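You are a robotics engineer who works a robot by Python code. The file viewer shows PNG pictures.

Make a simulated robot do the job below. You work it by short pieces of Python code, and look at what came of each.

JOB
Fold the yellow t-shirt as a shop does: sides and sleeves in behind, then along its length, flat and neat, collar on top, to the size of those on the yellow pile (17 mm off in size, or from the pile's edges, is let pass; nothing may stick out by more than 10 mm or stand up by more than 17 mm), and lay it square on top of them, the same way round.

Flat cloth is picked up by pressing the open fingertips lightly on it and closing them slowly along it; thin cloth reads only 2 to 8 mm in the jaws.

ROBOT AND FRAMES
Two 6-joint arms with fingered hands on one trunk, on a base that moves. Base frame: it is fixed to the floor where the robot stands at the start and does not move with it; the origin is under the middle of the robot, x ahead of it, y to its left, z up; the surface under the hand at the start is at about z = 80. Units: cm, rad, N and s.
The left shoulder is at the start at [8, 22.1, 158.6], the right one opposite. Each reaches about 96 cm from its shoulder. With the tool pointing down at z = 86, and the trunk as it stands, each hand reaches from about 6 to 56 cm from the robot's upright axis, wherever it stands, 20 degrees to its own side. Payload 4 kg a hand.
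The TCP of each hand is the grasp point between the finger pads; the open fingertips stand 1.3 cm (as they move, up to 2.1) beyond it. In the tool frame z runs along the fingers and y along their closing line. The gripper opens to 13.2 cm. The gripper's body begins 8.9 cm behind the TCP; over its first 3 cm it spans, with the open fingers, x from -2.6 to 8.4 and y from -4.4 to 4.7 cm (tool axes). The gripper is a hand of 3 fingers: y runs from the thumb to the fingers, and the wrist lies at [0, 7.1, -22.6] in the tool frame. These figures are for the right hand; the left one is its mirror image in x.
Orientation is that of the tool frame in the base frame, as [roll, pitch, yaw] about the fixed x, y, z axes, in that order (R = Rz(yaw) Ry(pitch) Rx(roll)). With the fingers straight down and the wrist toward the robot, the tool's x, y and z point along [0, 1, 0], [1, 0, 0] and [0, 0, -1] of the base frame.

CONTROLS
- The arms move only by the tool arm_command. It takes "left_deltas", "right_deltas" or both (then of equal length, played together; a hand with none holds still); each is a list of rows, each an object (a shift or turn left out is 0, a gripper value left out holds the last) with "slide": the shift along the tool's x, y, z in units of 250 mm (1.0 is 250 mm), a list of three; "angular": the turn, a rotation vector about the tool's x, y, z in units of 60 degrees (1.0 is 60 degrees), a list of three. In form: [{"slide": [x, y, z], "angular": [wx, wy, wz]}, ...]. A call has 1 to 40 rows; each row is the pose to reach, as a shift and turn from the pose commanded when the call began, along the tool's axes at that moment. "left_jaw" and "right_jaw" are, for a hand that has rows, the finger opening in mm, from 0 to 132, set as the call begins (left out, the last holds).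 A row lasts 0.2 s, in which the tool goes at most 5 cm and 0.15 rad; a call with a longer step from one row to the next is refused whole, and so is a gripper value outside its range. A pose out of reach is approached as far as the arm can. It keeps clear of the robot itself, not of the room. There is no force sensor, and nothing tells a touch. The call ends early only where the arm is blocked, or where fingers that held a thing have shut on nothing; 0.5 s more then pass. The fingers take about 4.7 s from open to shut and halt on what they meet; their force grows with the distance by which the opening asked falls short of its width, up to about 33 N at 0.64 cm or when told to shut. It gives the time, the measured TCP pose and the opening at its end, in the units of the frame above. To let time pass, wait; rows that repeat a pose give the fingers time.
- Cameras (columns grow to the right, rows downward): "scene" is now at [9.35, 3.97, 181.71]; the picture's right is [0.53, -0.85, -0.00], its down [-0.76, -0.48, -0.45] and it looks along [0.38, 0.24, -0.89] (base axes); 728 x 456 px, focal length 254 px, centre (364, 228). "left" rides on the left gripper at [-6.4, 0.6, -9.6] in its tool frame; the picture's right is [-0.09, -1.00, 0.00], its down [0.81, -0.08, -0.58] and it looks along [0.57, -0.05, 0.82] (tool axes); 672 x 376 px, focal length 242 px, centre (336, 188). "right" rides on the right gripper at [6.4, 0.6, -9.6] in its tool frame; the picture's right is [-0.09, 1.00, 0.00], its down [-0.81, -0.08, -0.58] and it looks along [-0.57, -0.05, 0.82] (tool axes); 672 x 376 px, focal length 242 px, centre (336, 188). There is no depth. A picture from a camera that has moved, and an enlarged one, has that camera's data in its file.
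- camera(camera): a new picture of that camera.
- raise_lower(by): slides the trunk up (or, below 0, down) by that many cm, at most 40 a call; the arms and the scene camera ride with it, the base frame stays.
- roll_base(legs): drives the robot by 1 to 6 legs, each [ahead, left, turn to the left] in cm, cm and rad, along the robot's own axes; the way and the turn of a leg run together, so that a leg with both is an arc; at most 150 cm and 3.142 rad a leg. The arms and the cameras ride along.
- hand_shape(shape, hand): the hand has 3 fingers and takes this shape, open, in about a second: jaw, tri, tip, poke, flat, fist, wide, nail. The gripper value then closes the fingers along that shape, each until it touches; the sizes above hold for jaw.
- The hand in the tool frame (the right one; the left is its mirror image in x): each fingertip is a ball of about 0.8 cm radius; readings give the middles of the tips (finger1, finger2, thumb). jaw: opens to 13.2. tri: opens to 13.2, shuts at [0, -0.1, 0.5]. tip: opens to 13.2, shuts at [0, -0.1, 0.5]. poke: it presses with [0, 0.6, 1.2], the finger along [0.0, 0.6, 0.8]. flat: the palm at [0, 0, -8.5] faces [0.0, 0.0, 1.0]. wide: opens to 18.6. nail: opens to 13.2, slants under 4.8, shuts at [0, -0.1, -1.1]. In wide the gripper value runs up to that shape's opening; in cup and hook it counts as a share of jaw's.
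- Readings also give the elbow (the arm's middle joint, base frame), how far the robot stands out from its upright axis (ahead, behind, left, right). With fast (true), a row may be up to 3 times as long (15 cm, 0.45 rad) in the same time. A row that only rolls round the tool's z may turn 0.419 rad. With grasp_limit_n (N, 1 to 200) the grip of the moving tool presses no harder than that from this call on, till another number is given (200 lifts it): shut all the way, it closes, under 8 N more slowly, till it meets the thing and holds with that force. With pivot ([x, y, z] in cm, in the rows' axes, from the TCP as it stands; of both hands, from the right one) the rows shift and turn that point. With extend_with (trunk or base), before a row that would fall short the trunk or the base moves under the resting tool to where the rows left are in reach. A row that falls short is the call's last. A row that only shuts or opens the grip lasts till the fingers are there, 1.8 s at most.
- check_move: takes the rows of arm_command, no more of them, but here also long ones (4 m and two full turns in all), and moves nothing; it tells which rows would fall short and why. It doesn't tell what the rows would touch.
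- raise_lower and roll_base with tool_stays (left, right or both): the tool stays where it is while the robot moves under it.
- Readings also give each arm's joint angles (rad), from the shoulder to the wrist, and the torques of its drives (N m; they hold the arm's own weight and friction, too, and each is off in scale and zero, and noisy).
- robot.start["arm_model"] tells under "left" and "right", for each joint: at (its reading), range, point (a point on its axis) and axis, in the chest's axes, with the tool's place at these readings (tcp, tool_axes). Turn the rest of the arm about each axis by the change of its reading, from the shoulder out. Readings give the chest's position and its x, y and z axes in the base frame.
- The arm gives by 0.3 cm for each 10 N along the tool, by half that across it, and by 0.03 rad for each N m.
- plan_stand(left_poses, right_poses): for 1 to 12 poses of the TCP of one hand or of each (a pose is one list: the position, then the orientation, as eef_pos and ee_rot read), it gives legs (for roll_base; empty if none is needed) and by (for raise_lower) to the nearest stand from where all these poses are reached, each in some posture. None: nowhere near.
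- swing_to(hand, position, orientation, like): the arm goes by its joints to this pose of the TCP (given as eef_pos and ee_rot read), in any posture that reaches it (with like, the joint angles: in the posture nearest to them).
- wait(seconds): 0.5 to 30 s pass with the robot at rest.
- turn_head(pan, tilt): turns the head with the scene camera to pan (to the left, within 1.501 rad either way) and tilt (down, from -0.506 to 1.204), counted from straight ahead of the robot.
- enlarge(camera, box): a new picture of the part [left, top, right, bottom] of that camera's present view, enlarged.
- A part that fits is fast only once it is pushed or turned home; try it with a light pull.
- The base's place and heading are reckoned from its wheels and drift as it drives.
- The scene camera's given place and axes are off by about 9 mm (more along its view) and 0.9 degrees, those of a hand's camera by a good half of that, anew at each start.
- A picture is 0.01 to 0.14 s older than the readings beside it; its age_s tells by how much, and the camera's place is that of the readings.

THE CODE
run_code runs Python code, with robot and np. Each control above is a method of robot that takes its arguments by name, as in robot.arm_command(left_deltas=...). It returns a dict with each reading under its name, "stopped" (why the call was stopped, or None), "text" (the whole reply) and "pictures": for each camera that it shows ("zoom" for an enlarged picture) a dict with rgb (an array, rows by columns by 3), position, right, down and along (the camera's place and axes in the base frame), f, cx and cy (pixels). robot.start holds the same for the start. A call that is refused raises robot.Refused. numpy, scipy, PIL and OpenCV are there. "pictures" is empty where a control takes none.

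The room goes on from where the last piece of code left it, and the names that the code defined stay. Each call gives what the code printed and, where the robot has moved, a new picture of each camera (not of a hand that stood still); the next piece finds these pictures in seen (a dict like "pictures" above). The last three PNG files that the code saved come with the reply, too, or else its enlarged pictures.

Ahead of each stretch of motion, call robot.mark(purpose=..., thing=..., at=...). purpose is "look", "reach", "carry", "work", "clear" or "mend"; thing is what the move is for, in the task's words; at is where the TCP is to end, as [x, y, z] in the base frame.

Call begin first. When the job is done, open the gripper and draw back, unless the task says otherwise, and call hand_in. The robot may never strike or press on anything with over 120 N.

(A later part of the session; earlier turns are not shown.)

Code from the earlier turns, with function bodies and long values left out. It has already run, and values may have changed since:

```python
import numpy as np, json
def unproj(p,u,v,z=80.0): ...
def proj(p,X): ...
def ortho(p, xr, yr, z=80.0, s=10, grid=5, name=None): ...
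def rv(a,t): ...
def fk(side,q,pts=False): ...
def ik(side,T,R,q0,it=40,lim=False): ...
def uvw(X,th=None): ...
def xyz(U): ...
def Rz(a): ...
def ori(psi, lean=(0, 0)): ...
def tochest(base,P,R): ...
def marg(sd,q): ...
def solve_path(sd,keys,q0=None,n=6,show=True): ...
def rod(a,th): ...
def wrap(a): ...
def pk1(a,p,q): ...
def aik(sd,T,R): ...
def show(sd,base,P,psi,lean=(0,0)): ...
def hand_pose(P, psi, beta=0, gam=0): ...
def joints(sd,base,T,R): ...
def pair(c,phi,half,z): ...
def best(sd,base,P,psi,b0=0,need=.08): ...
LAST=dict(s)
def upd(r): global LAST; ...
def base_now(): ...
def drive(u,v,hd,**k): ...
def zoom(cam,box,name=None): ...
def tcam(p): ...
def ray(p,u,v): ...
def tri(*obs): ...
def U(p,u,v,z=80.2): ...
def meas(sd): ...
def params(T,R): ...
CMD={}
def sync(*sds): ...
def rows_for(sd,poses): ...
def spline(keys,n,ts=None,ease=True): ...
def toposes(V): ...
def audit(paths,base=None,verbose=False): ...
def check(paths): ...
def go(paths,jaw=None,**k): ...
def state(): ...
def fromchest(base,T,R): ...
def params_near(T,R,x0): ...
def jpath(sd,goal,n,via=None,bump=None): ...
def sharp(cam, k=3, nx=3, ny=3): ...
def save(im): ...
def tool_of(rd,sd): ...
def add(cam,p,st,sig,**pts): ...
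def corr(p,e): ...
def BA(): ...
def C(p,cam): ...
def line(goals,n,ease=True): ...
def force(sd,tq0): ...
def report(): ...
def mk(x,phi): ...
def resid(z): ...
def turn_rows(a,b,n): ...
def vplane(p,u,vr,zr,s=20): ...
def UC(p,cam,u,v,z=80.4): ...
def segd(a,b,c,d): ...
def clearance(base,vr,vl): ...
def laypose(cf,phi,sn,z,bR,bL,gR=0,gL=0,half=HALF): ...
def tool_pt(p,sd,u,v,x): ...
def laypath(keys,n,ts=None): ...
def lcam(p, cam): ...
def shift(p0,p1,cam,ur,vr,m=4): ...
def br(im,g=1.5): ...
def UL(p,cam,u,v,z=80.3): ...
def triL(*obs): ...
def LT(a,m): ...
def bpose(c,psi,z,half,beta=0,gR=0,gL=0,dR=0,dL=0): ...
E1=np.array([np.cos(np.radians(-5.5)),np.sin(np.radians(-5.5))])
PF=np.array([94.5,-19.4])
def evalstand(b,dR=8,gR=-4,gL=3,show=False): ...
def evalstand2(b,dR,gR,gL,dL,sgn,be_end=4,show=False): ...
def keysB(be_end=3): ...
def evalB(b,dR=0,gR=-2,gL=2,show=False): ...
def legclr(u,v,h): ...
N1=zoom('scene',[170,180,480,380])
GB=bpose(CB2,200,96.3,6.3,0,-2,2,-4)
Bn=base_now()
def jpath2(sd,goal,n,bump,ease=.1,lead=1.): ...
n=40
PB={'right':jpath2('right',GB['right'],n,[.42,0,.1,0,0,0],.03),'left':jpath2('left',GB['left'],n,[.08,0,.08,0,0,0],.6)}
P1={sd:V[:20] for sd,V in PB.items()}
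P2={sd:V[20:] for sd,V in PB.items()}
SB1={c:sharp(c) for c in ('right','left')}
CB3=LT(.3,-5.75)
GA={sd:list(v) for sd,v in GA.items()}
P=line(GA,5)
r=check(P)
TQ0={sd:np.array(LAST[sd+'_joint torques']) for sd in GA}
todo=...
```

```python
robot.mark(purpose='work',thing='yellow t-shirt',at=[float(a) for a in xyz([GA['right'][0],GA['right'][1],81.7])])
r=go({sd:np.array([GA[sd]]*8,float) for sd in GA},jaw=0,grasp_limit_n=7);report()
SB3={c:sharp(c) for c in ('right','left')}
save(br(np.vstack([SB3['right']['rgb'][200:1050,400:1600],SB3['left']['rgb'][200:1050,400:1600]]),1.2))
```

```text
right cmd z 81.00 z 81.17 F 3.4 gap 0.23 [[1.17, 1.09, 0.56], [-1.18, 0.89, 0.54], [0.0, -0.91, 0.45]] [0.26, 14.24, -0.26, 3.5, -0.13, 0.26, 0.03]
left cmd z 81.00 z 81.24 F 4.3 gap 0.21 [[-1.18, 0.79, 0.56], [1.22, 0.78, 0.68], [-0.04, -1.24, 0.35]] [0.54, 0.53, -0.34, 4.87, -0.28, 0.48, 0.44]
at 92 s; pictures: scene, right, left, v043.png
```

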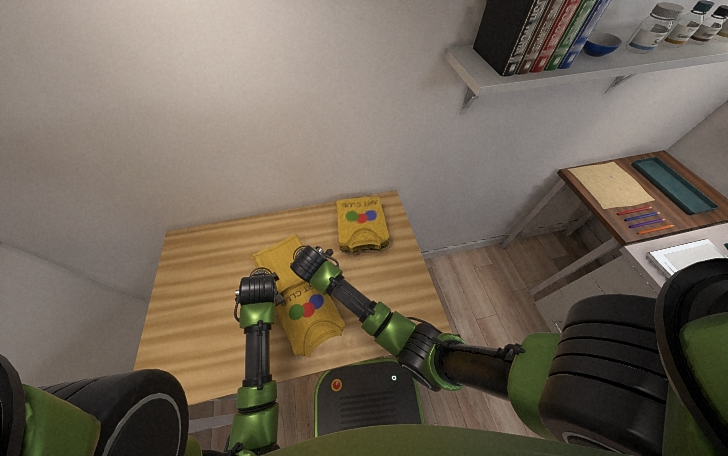

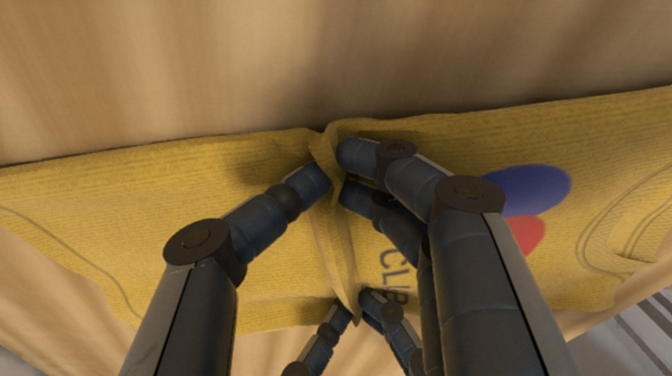

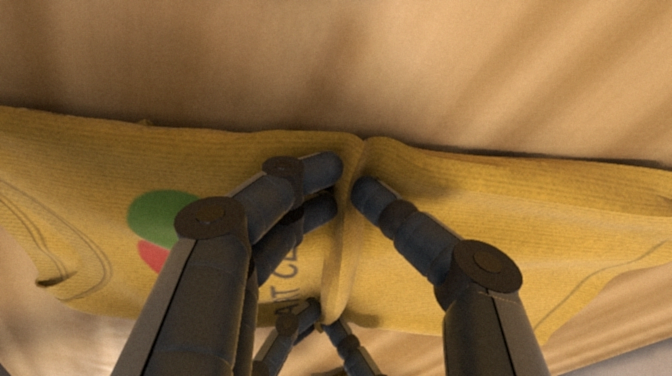

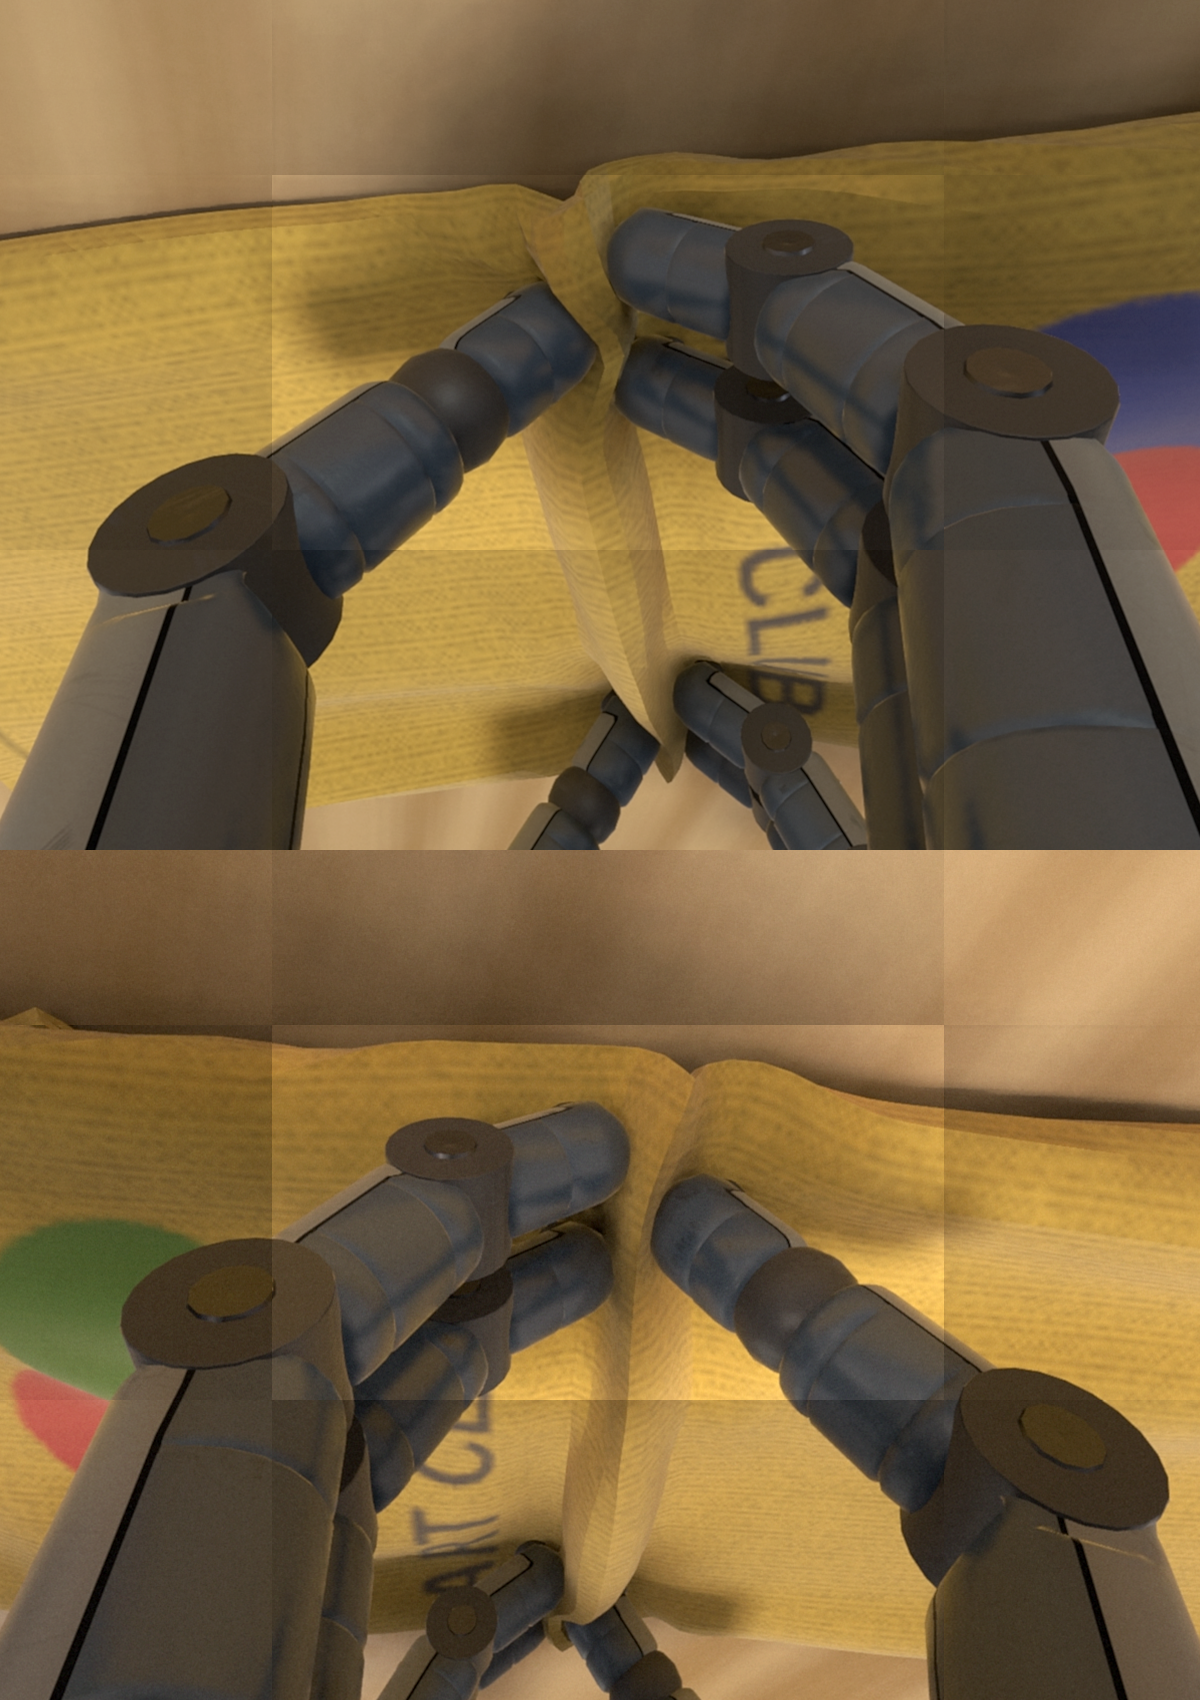

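```python
def bpath(keys,n,ts=None,half=6.35):
    # keys: u, v, psi, z, beta
    V=spline(keys,n,ts);L=[bpose(v[:2],v[2],v[3],half,v[4],-1.5,1.5,-4) for v in V]
    return {sd:np.array([l[sd] for l in L]) for sd in ('right','left')}
P=bpath([(*CB3,200,81,0),(*CB3,200,94,0)],12);audit(P);r=check(P);assert 'every row' in r['text']
robot.mark(purpose='work',thing='yellow t-shirt',at=[float(a) for a in xyz([GA['right'][0],GA['right'][1],103])])
go(P,grasp_limit_n=20);report()
save(zoom('scene',[225,225,385,365])['rgb'])
```

```text
right n 12 step 1.70 cm 0.000 rad min marg 0.24 at 11 over 0.0 dq 0.05 end [-0.82  0.27  1.8  -0.25 -1.42 -2.76]
left n 12 step 1.70 cm 0.000 rad min marg 0.17 at 11 over 0.0 dq 0.05 end [ 0.04 -0.25  2.39 -0.25 -1.49 -2.77]
every row is in reach
left fingertips at the last pose, as now bent (base frame): [[56.4, 29.7, 94.0], [57.7, 27.7, 94.0], [58.7, 29.8, 94.1]]
right fingertips at the last pose, as now bent (base frame): [[64.5, 17.0, 94.0], [63.4, 19.2, 94.1], [65.6, 19.0, 94.1]]
right cmd z 94.00 z 93.92 F -0.7 gap 0.13 [[1.2, 0.82, 0.42], [-1.16, 0.82, 0.48], [0.0, -0.62, 0.15]] [-0.06, 18.22, -0.44, 4.99, -0.06, 0.26, 0.02]
left cmd z 94.00 z 93.95 F -0.5 gap 0.16 [[-1.27, 0.84, 0.59], [1.17, 0.66, 0.58], [-0.05, -1.04, 0.42]] [0.42, 3.81, -0.34, 6.64, -0.28, 0.71, 0.42]
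at 95 s; pictures: scene, right, left, v044.png
```

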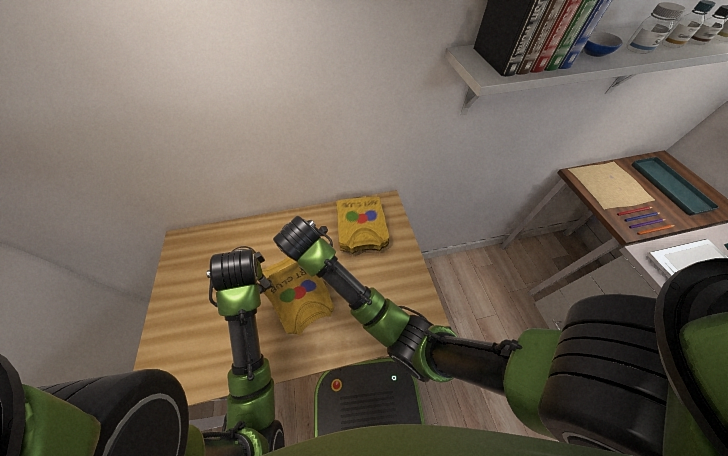

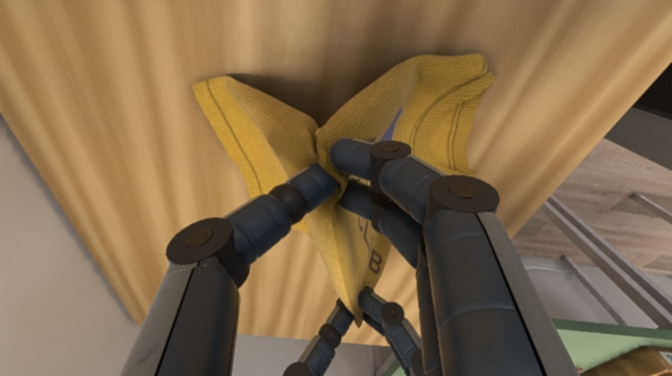

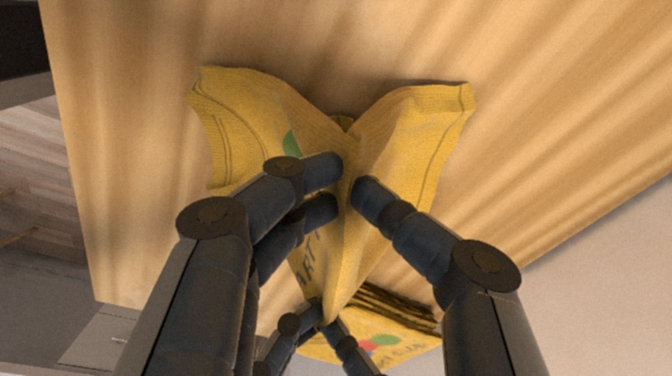

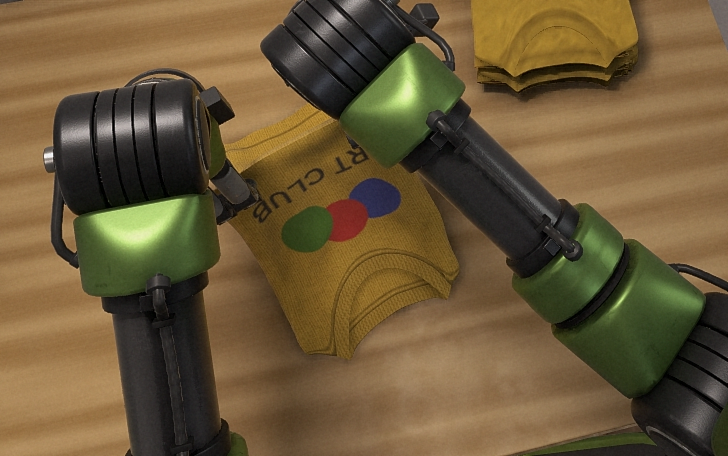

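```python
PF2=PF+[-.15,.1]
P=bpath([(*CB3,200,94,0),(*(CB3+[.6,-.8]),199.5,100.5,-3),(66.5,3,196,104.3,-7),(67,-7,186,105.5,-8),(*(PF2-28*E1),174.5,105.5,-8)],24,[0,.25,.45,.7,1]);audit(P);r=check(P);assert 'every row' in r['text']
robot.mark(purpose='carry',thing='yellow t-shirt',at=[float(a) for a in xyz(bpose(PF2-1.5*E1,174.5,88.5,6.35)['right'][:3])])
go(P);state()
C1=zoom('scene',[300,185,430,325]);save(br(C1['rgb'],1.2))
SC1={c:sharp(c) for c in ('right','left')}
save(br(np.vstack([SC1['right']['rgb'][0:800,300:1500],SC1['left']['rgb'][0:800,500:1700]]),1.3))
```

```text
right n 24 step 2.92 cm 0.051 rad min marg 0.13 at 21 over 0.0 dq 0.06 end [-0.37  0.1   2.41 -0.29 -1.71 -2.88]
left n 24 step 2.84 cm 0.051 rad min marg 0.01 at 10 over 0.0 dq 0.08 end [-0.61  0.18  2.29 -0.44 -1.72 -2.74]
every row is in reach
left fingertips at the last pose, as now bent (base frame): [[66.6, 7.4, 105.2], [67.1, 5.1, 105.3], [68.7, 6.5, 105.7]]
right fingertips at the last pose, as now bent (base frame): [[68.7, -7.5, 105.4], [68.5, -5.1, 105.4], [70.0, -6.2, 105.8]]
left pinch [ 67.17 -10.34 105.41 174.68  -8.11   1.39] cmd [ 67.09 -10.3  105.5  174.5   -8.     1.5 ] gap 0.13 
    tips [[-1.23, 0.7, 0.56], [1.27, 0.71, 0.43], [-0.05, -1.04, 0.42]] tq [1.08, 10.41, -0.24, 5.56, -0.27, 0.93, 0.39] q [-0.6, 0.183, 0.0, 2.295, -0.442, -1.717, -2.749]
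right pinch [ 65.83 -22.94 105.38 170.71  -7.71  -1.68] cmd [ 65.87 -22.94 105.5  170.5   -8.    -1.5 ] gap 0.13 
    tips [[1.2, 0.82, 0.42], [-1.16, 0.82, 0.48], [0.0, -0.62, 0.15]] tq [-0.68, 13.26, -0.13, 3.41, -0.16, 0.4, 0.12] q [-0.375, 0.108, 0.0, 2.402, -0.286, -1.707, -2.876]
base [ 20.33  -7.    -6.82 138.91] t 100.8
at 101 s; pictures: scene, right, left, v045.png, v046.png
```

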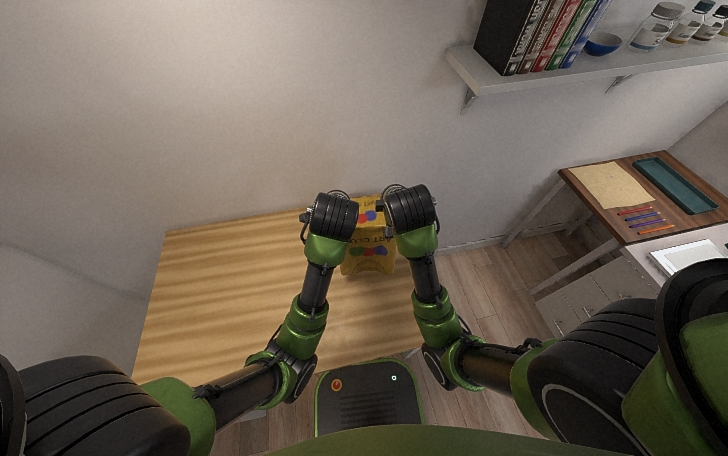

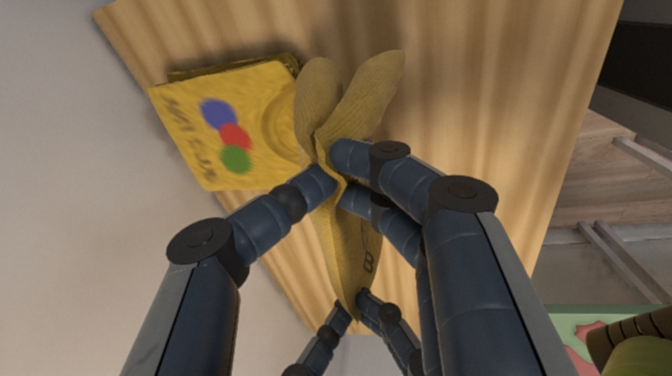

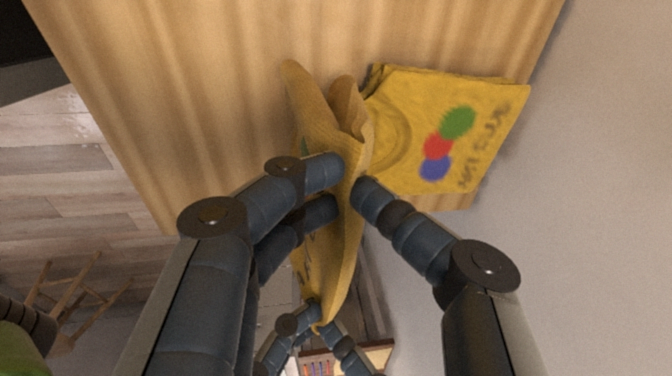

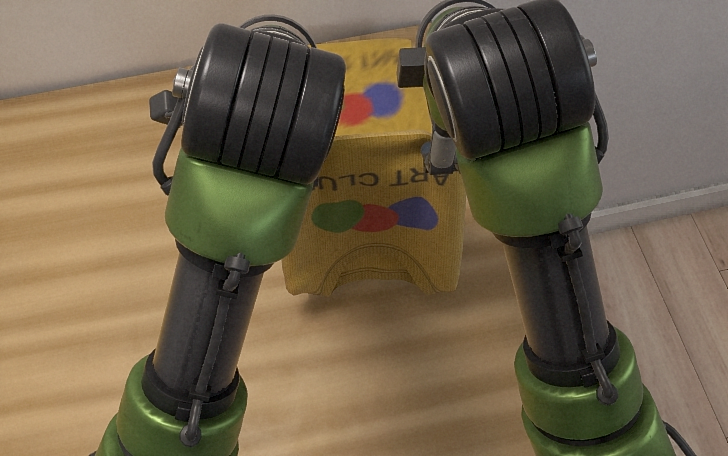

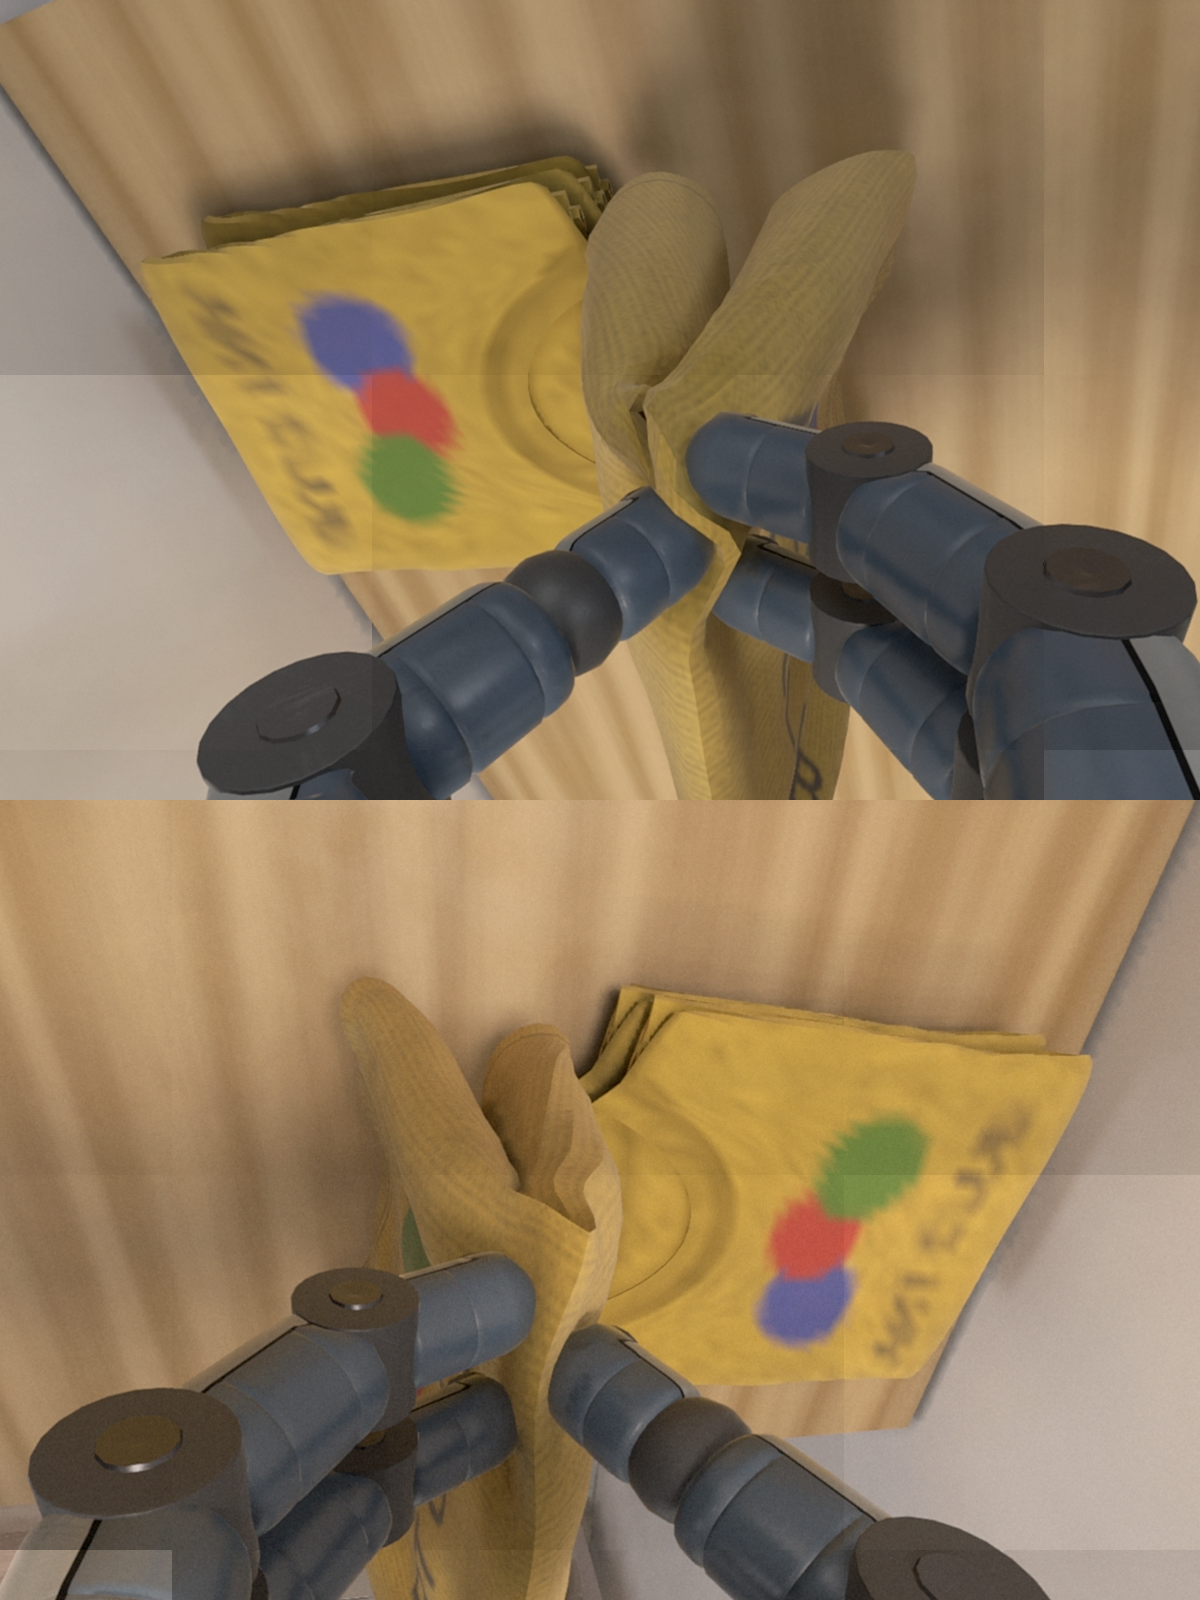

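```python
def triT(*obs):
    A=np.zeros((3,3));b=np.zeros(3);rs=[ray(C(p,c),u,v) for p,c,u,v in obs]
    for o,d in rs:
        M=np.eye(3)-np.outer(d,d);A+=M;b+=M@o
    X=np.linalg.solve(A,b)
    return X,round(float(max(np.linalg.norm(np.cross(X-o,d)) for o,d in rs)),2)
Rr,Ll=SC1['right'],SC1['left']
print('green',triT((Rr,'right',707,476),(Ll,'left',1372,368)))
print('blue',triT((Rr,'right',657,342),(Ll,'left',1305,503)))
print('far right',triT((Rr,'right',443,262),(Ll,'left',1413,576)))
print('far left',triT((Rr,'right',622,570),(Ll,'left',1590,257)))
print('neck',triT((Rr,'right',828,375),(Ll,'left',1189,408)))
print('shoulder R (own)',triT((Rr,'right',1208,153),(C1,'scene',452,291)))
print('shoulder L (own)',triT((Ll,'left',862,180),(C1,'scene',292,292)))
def pcam(p,cam):
    # pile axes: first along the pile away from me, second to the left, origin at PF2
    q=C(p,cam);M=np.array([[E1[0],E1[1],0],[-E1[1],E1[0],0],[0,0,1]])
    q['position']=M@(q['position']-np.r_[PF2,0])
    for k in ('right','down','along'): q[k]=M@q[k]
    return q
PN=N1
save(np.hstack([ortho(pcam(p,c),(-28,6),(-14,14),z=85.7,s=20,grid=2) for p,c in ((Ll,'left'),(Rr,'right'),(N1,'scene'))]))
```

```text
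green (array([ 86.74, -15.7 ,  84.91]), 0.15)
blue (array([ 85.2 , -22.73,  85.26]), 0.15)
far right (array([ 93.12, -28.13,  85.34]), 0.2)
far left (array([ 95.22, -10.96,  85.06]), 0.17)
neck (array([ 79.41, -18.62,  82.16]), 0.11)
shoulder R (own) (array([ 60.69, -24.15,  84.92]), 0.24)
shoulder L (own) (array([64.48, -8.02, 84.38]), 0.23)
at 101 s; pictures: v047.png
```

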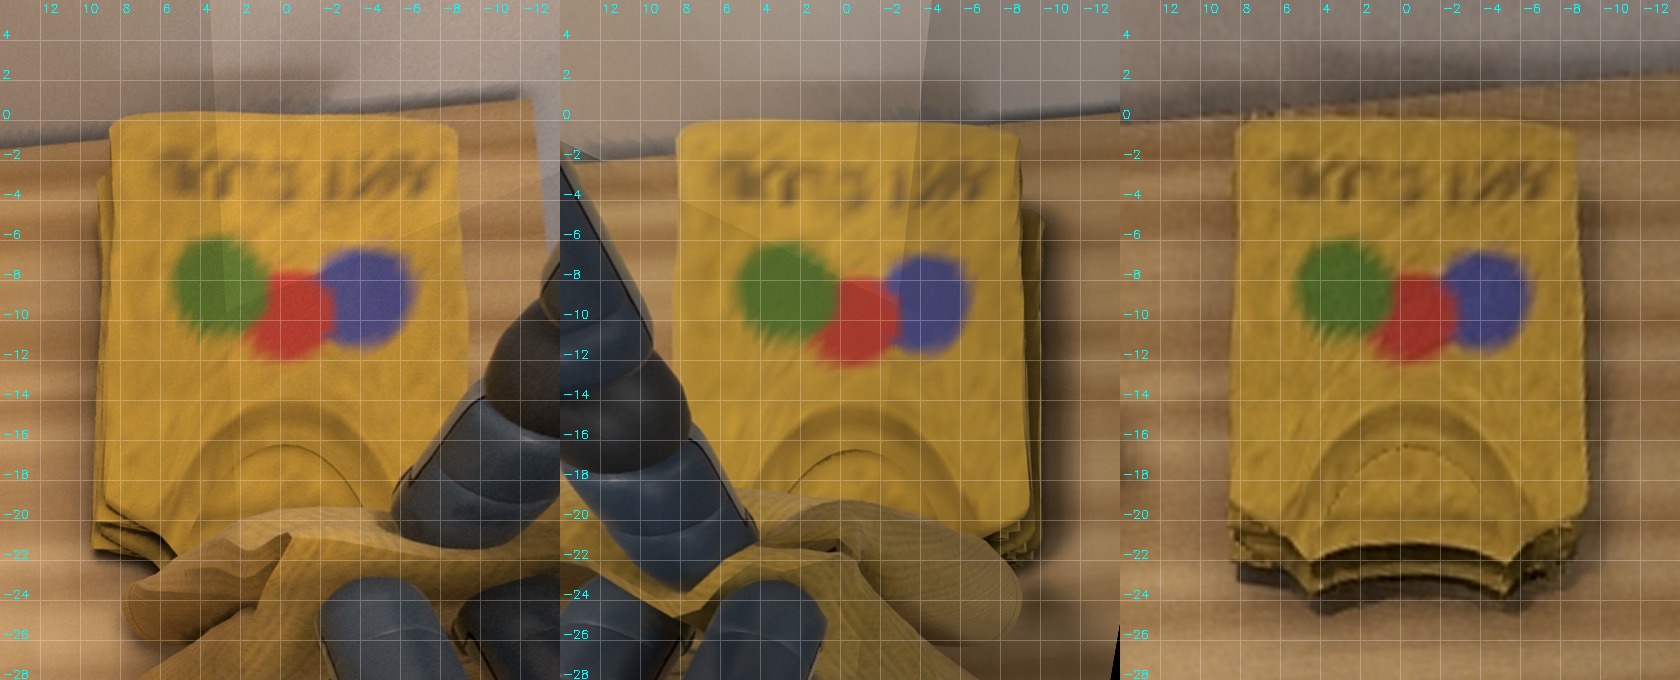

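```python
E2=np.array([-E1[1],E1[0]])
def ppath(keys,n,ts=None,psi=174.5):
    # keys: s, lateral, z, beta
    return bpath([(*(PF2+k[0]*E1+k[1]*E2),psi,k[2],k[3]) for k in keys],n,ts)
K=[(-28,0,105.5,-8),(-24,-.2,103.7,-7),(-18,-.3,103,-5),(-11.5,-.3,99.8,-2),(-6,-.3,94.8,0),(-3.3,-.3,90.8,1),(-2.3,-.3,89,2)]
ts=np.cumsum([0,4.4,6,7.2,7.4,4.8,2.3]);ts/=ts[-1]
P=ppath(K,28,ts);audit(P);r=check(P);assert 'every row' in r['text']
go(P);state()
C2=zoom('scene',[315,175,415,275]);save(br(C2['rgb'],1.2))
SC2={c:sharp(c) for c in ('right','left')}
save(br(np.vstack([SC2['right']['rgb'][100:900,600:2016],SC2['left']['rgb'][100:900,0:1416]]),1.3))
```

```text
right n 28 step 1.89 cm 0.014 rad min marg 0.10 at 11 over 0.0 dq 0.08 end [-0.19  0.63  1.1  -0.15 -1.08 -2.87]
left n 28 step 1.89 cm 0.014 rad min marg 0.22 at 13 over 0.0 dq 0.08 end [-0.32  0.69  0.98 -0.22 -1.05 -2.74]
every row is in reach
left fingertips at the last pose, as now bent (base frame): [[92.2, 11.1, 88.9], [92.5, 8.7, 89.0], [94.1, 10.1, 89.0]]
right fingertips at the last pose, as now bent (base frame): [[94.2, -3.9, 89.1], [94.0, -1.5, 89.0], [95.5, -2.6, 89.2]]
left pinch [ 92.68 -13.    88.86 174.51   1.7    1.2 ] cmd [ 92.64 -13.06  89.   174.5    2.     1.5 ] gap 0.16 
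    tips [[-1.22, 0.82, 0.5], [1.27, 0.71, 0.43], [-0.05, -1.04, 0.42]] tq [0.73, 19.66, -0.24, 6.7, -0.43, 0.91, 0.45] q [-0.318, 0.682, 0.0, 1.004, -0.225, -1.051, -2.742]
right pinch [ 91.43 -25.74  88.9  170.59   1.81  -1.61] cmd [ 91.42 -25.7   89.   170.5    2.    -1.5 ] gap 0.13 
    tips [[1.2, 0.82, 0.42], [-1.16, 0.82, 0.48], [0.0, -0.62, 0.15]] tq [0.41, 26.12, -0.12, 5.03, -0.13, 0.4, 0.02] q [-0.195, 0.625, 0.0, 1.107, -0.143, -1.075, -2.866]
base [ 20.33  -7.    -6.82 138.91] t 107.1
at 107 s; pictures: scene, right, left, v048.png, v049.png
```

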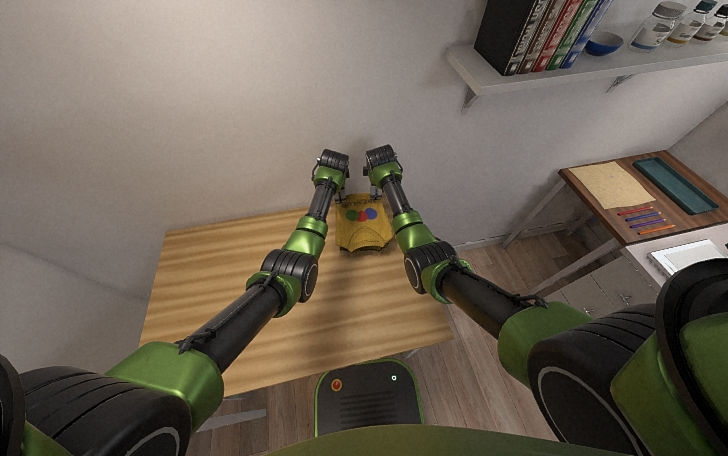

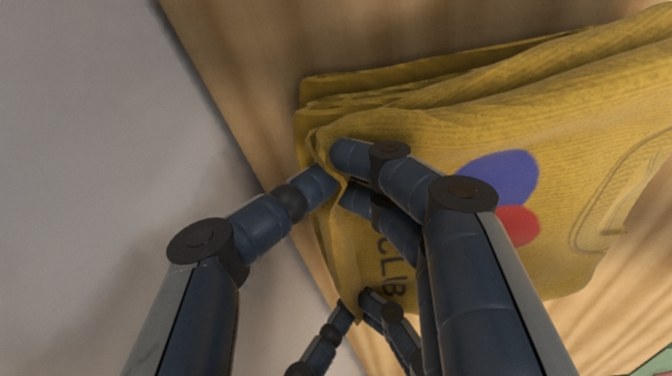

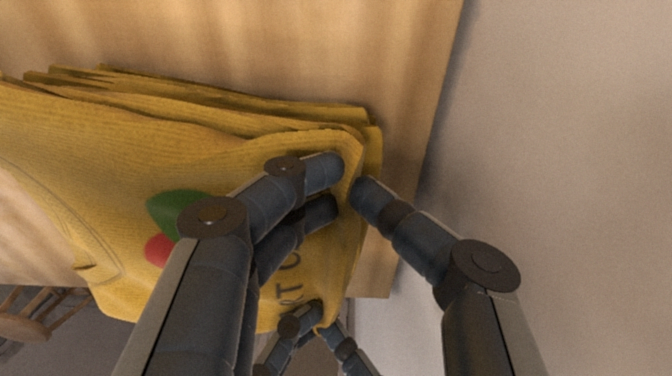

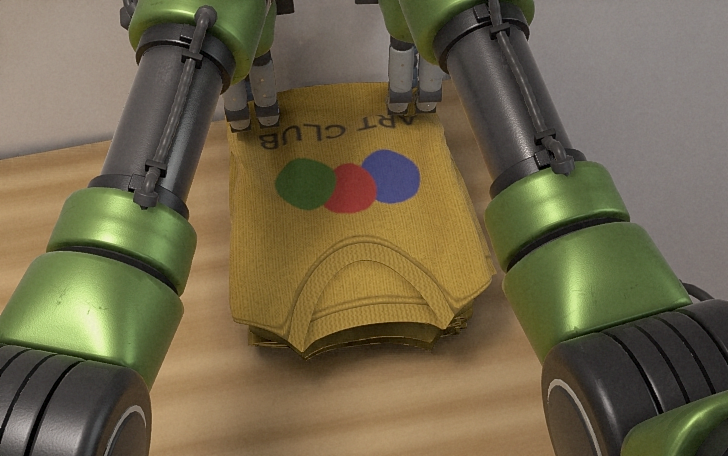

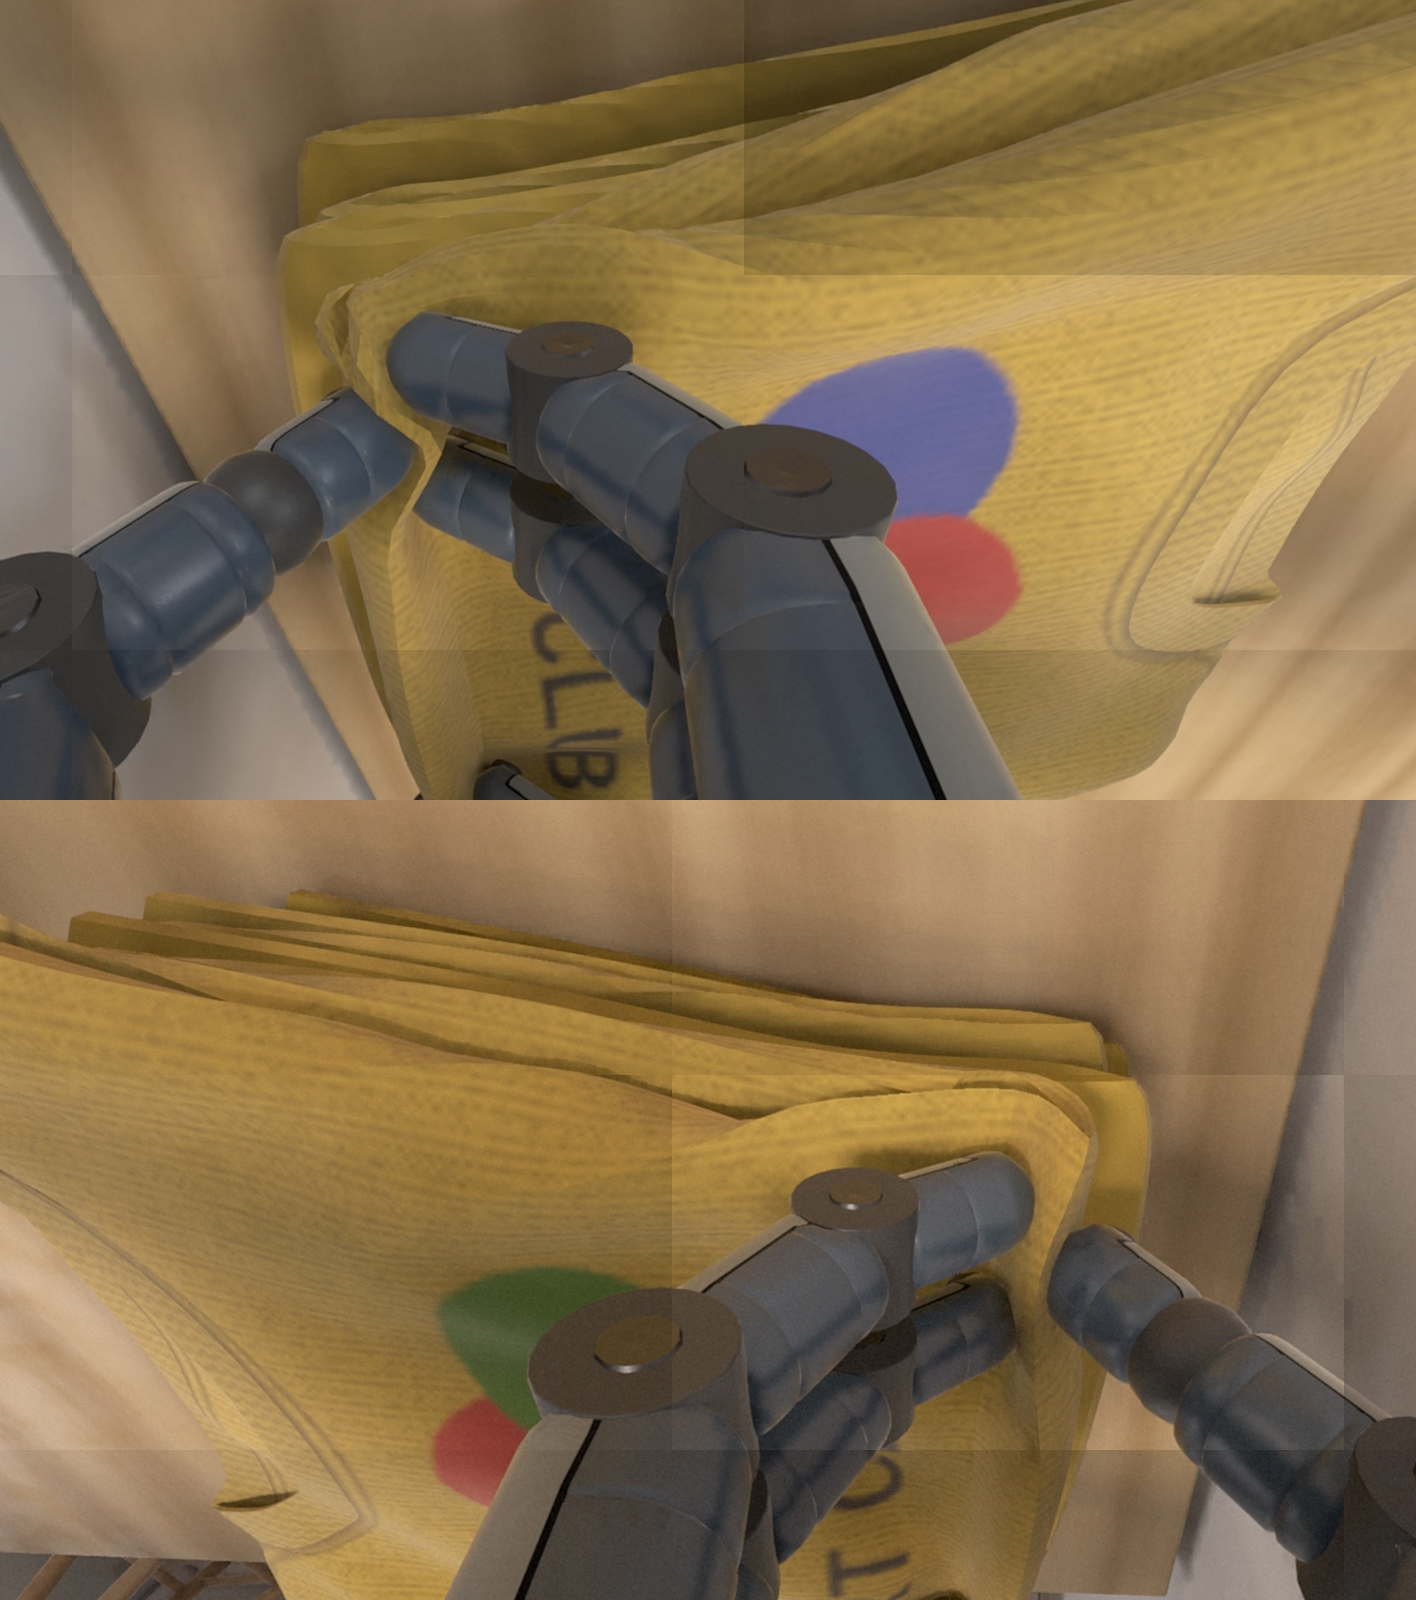

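```python
def triP(*obs):
    A=np.zeros((3,3));b=np.zeros(3);rs=[ray(pcam(p,c),u,v) for p,c,u,v in obs]
    for o,d in rs:
        M=np.eye(3)-np.outer(d,d);A+=M;b+=M@o
    X=np.linalg.solve(A,b)
    return X,round(float(max(np.linalg.norm(np.cross(X-o,d)) for o,d in rs)),2)
C2b=zoom('scene',[328,188,398,262]);save(br(C2b['rgb'],1.4))
Rr,Ll=SC2['right'],SC2['left']
def circ(p,col,box=None):
    im=p['rgb'].astype(float);r_,g_,b_=im[...,0],im[...,1],im[...,2]
    return {'red':(r_>2.2*g_)&(r_>50),'green':(g_>1.1*r_)&(g_>1.5*b_),'blue':(b_>1.15*r_)&(b_>1.15*g_)}[col]
print('neck seam low',triP((C2,'scene',361,239),(Rr,'right',1765,560)))
print('red near',triP((C2,'scene',349,213),(Rr,'right',1620,680),(Ll,'left',432,752)))
print('blue near',triP((C2,'scene',395,203),(Rr,'right',1617,505)))
print('green near',triP((C2,'scene',308,209),(Ll,'left',438,612)))
print('collar tip L',triP((C2,'scene',304,357),(Rr,'right',1880,697)))
print('collar tip R',triP((C2,'scene',446,327),(Ll,'left',216,803)))
print('shoulder L',triP((C2,'scene',233,320),(Rr,'right',1745,868)))
print('shoulder R',triP((C2,'scene',491,278),(Ll,'left',310,940)))
save(br(np.hstack([ortho(pcam(p,c),(-28,6),(-14,14),z=87.3,s=20,grid=2) for p,c in ((Ll,'left'),(Rr,'right'),(C2b,'scene'))]),1.3))
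```

```text
neck seam low (array([-16.23,  -1.78,  88.31]), 1.02)
red near (array([-13.94,  -0.34,  88.9 ]), 0.41)
blue near (array([-12.95,  -4.36,  88.42]), 0.45)
green near (array([-12.7 ,   3.19,  88.52]), 0.42)
collar tip L (array([-24.05,   4.51,  86.3 ]), 0.09)
collar tip R (array([-23.32,  -6.27,  86.8 ]), 0.12)
shoulder L (array([-21.25,   9.36,  87.99]), 0.0)
shoulder R (array([-20.81,  -9.91,  88.7 ]), 0.29)
at 107 s; pictures: v050.png, v051.png
```

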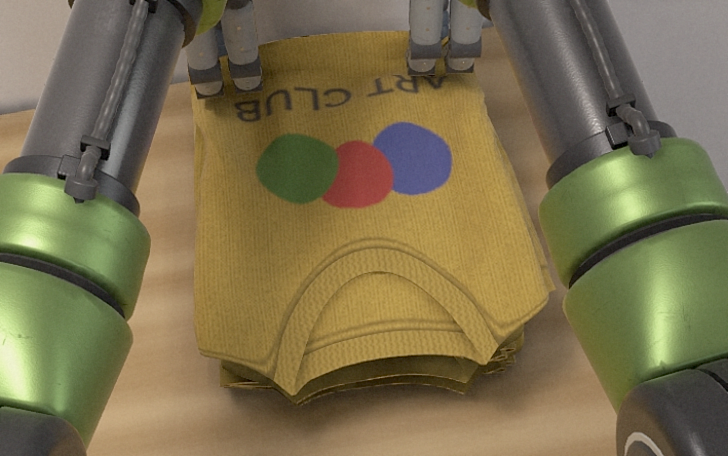

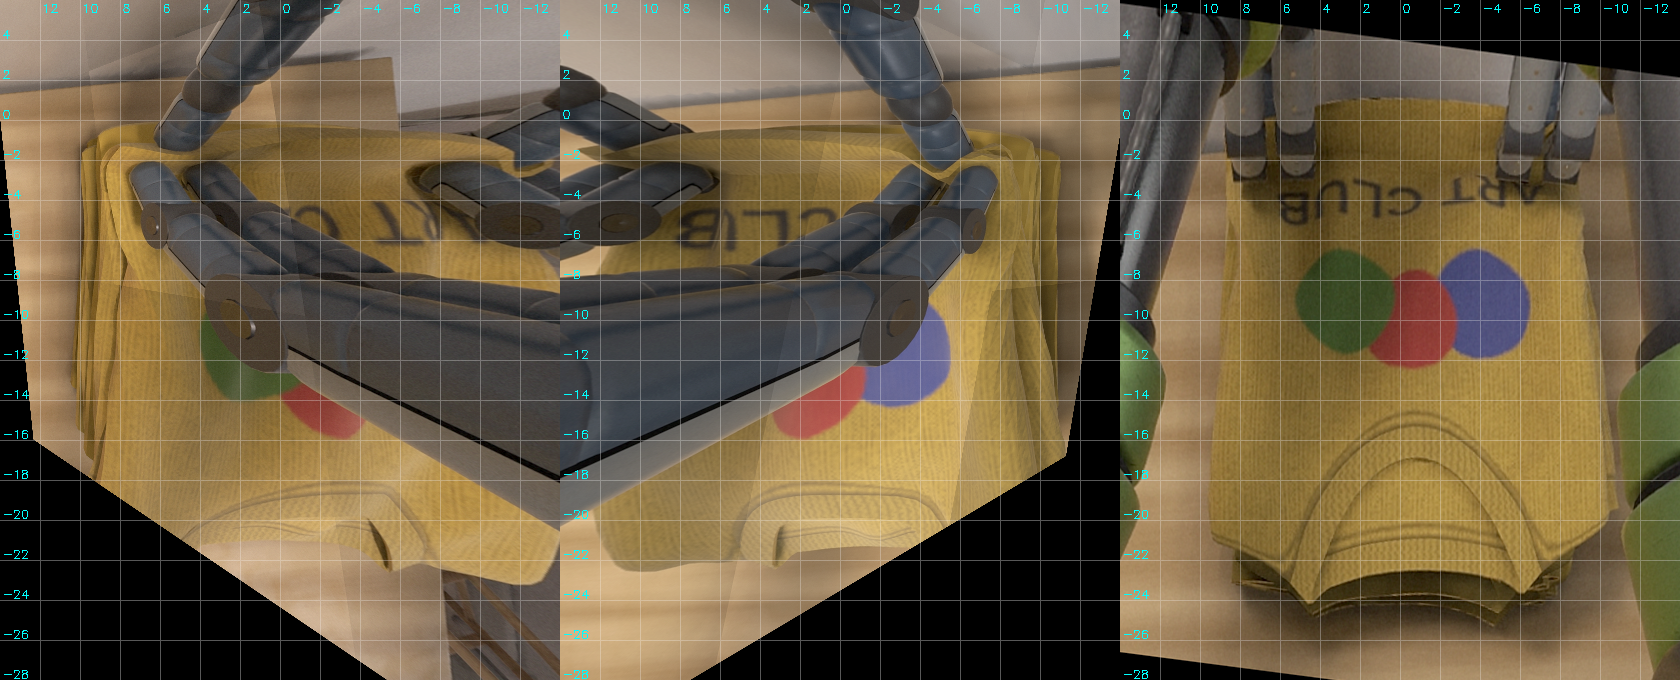

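```python
def bpath2(keys,n,ts=None):
    # keys: u, v, psi, z, beta, roll (outward), half
    V=spline(keys,n,ts);L=[bpose(v[:2],v[2],v[3],v[6],v[4],-v[5],v[5],-4) for v in V]
    return {sd:np.array([l[sd] for l in L]) for sd in ('right','left')}
def pk(s_,lat,z_,be,ro=1.5,half=6.35,psi=174.5): return (*(PF2+s_*E1+lat*E2),psi,z_,be,ro,half)
K=[pk(-2.3,-.3,89,2),pk(-6,-.3,97,0,3),pk(-14,-.3,105,-4,6),pk(-22,0,107.5,-8,9,6.3,176),(65.5,-15.5,178,106,-10,11,6.25)]
P=bpath2(K,22);audit(P);r=check(P);assert 'every row' in r['text']
robot.mark(purpose='mend',thing='yellow t-shirt',at=[float(a) for a in xyz([33.5,-22,83])])
go(P);state()
C3=zoom('scene',[300,185,430,325]);save(br(C3['rgb'],1.3))
SC3={c:sharp(c) for c in ('right','left')}
save(br(np.vstack([SC3['right']['rgb'][0:800,300:1500],SC3['left']['rgb'][0:800,500:1700]]),1.3))
```

```text
right n 22 step 3.47 cm 0.028 rad min marg 0.09 at 21 over 0.0 dq 0.14 end [-0.28  0.04  2.47 -0.06 -1.63 -2.85]
left n 22 step 3.47 cm 0.027 rad min marg 0.15 at 21 over 0.0 dq 0.14 end [-0.54  0.08  2.42 -0.34 -1.66 -2.64]
every row is in reach
left fingertips at the last pose, as now bent (base frame): [[65.0, 8.0, 105.6], [65.5, 5.7, 106.1], [67.0, 7.3, 106.2]]
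right fingertips at the last pose, as now bent (base frame): [[68.0, -6.5, 105.7], [67.6, -4.2, 106.1], [69.1, -5.2, 106.4]]
left pinch [ 65.78  -9.21 105.95 177.87  -9.89  10.59] cmd [ 65.72  -9.25 106.   178.   -10.    11.  ] gap 0.16 
    tips [[-1.18, 0.66, 0.46], [1.27, 0.71, 0.43], [-0.05, -1.04, 0.42]] tq [0.91, 8.55, -0.22, 5.1, -0.21, 1.04, 0.46] q [-0.536, 0.089, 0.0, 2.417, -0.337, -1.66, -2.651]
right pinch [ 65.24 -21.79 105.91 173.92  -9.49 -10.98] cmd [ 65.28 -21.75 106.   174.   -10.   -11.  ] gap 0.13 
    tips [[1.2, 0.82, 0.42], [-1.16, 0.82, 0.48], [0.0, -0.62, 0.15]] tq [0.07, 11.82, -0.54, 3.46, 0.03, 0.44, 0.07] q [-0.286, 0.052, 0.0, 2.464, -0.065, -1.634, -2.848]
base [ 20.33  -7.    -6.82 138.91] t 112.1
at 113 s; pictures: scene, right, left, v052.png, v053.png
```

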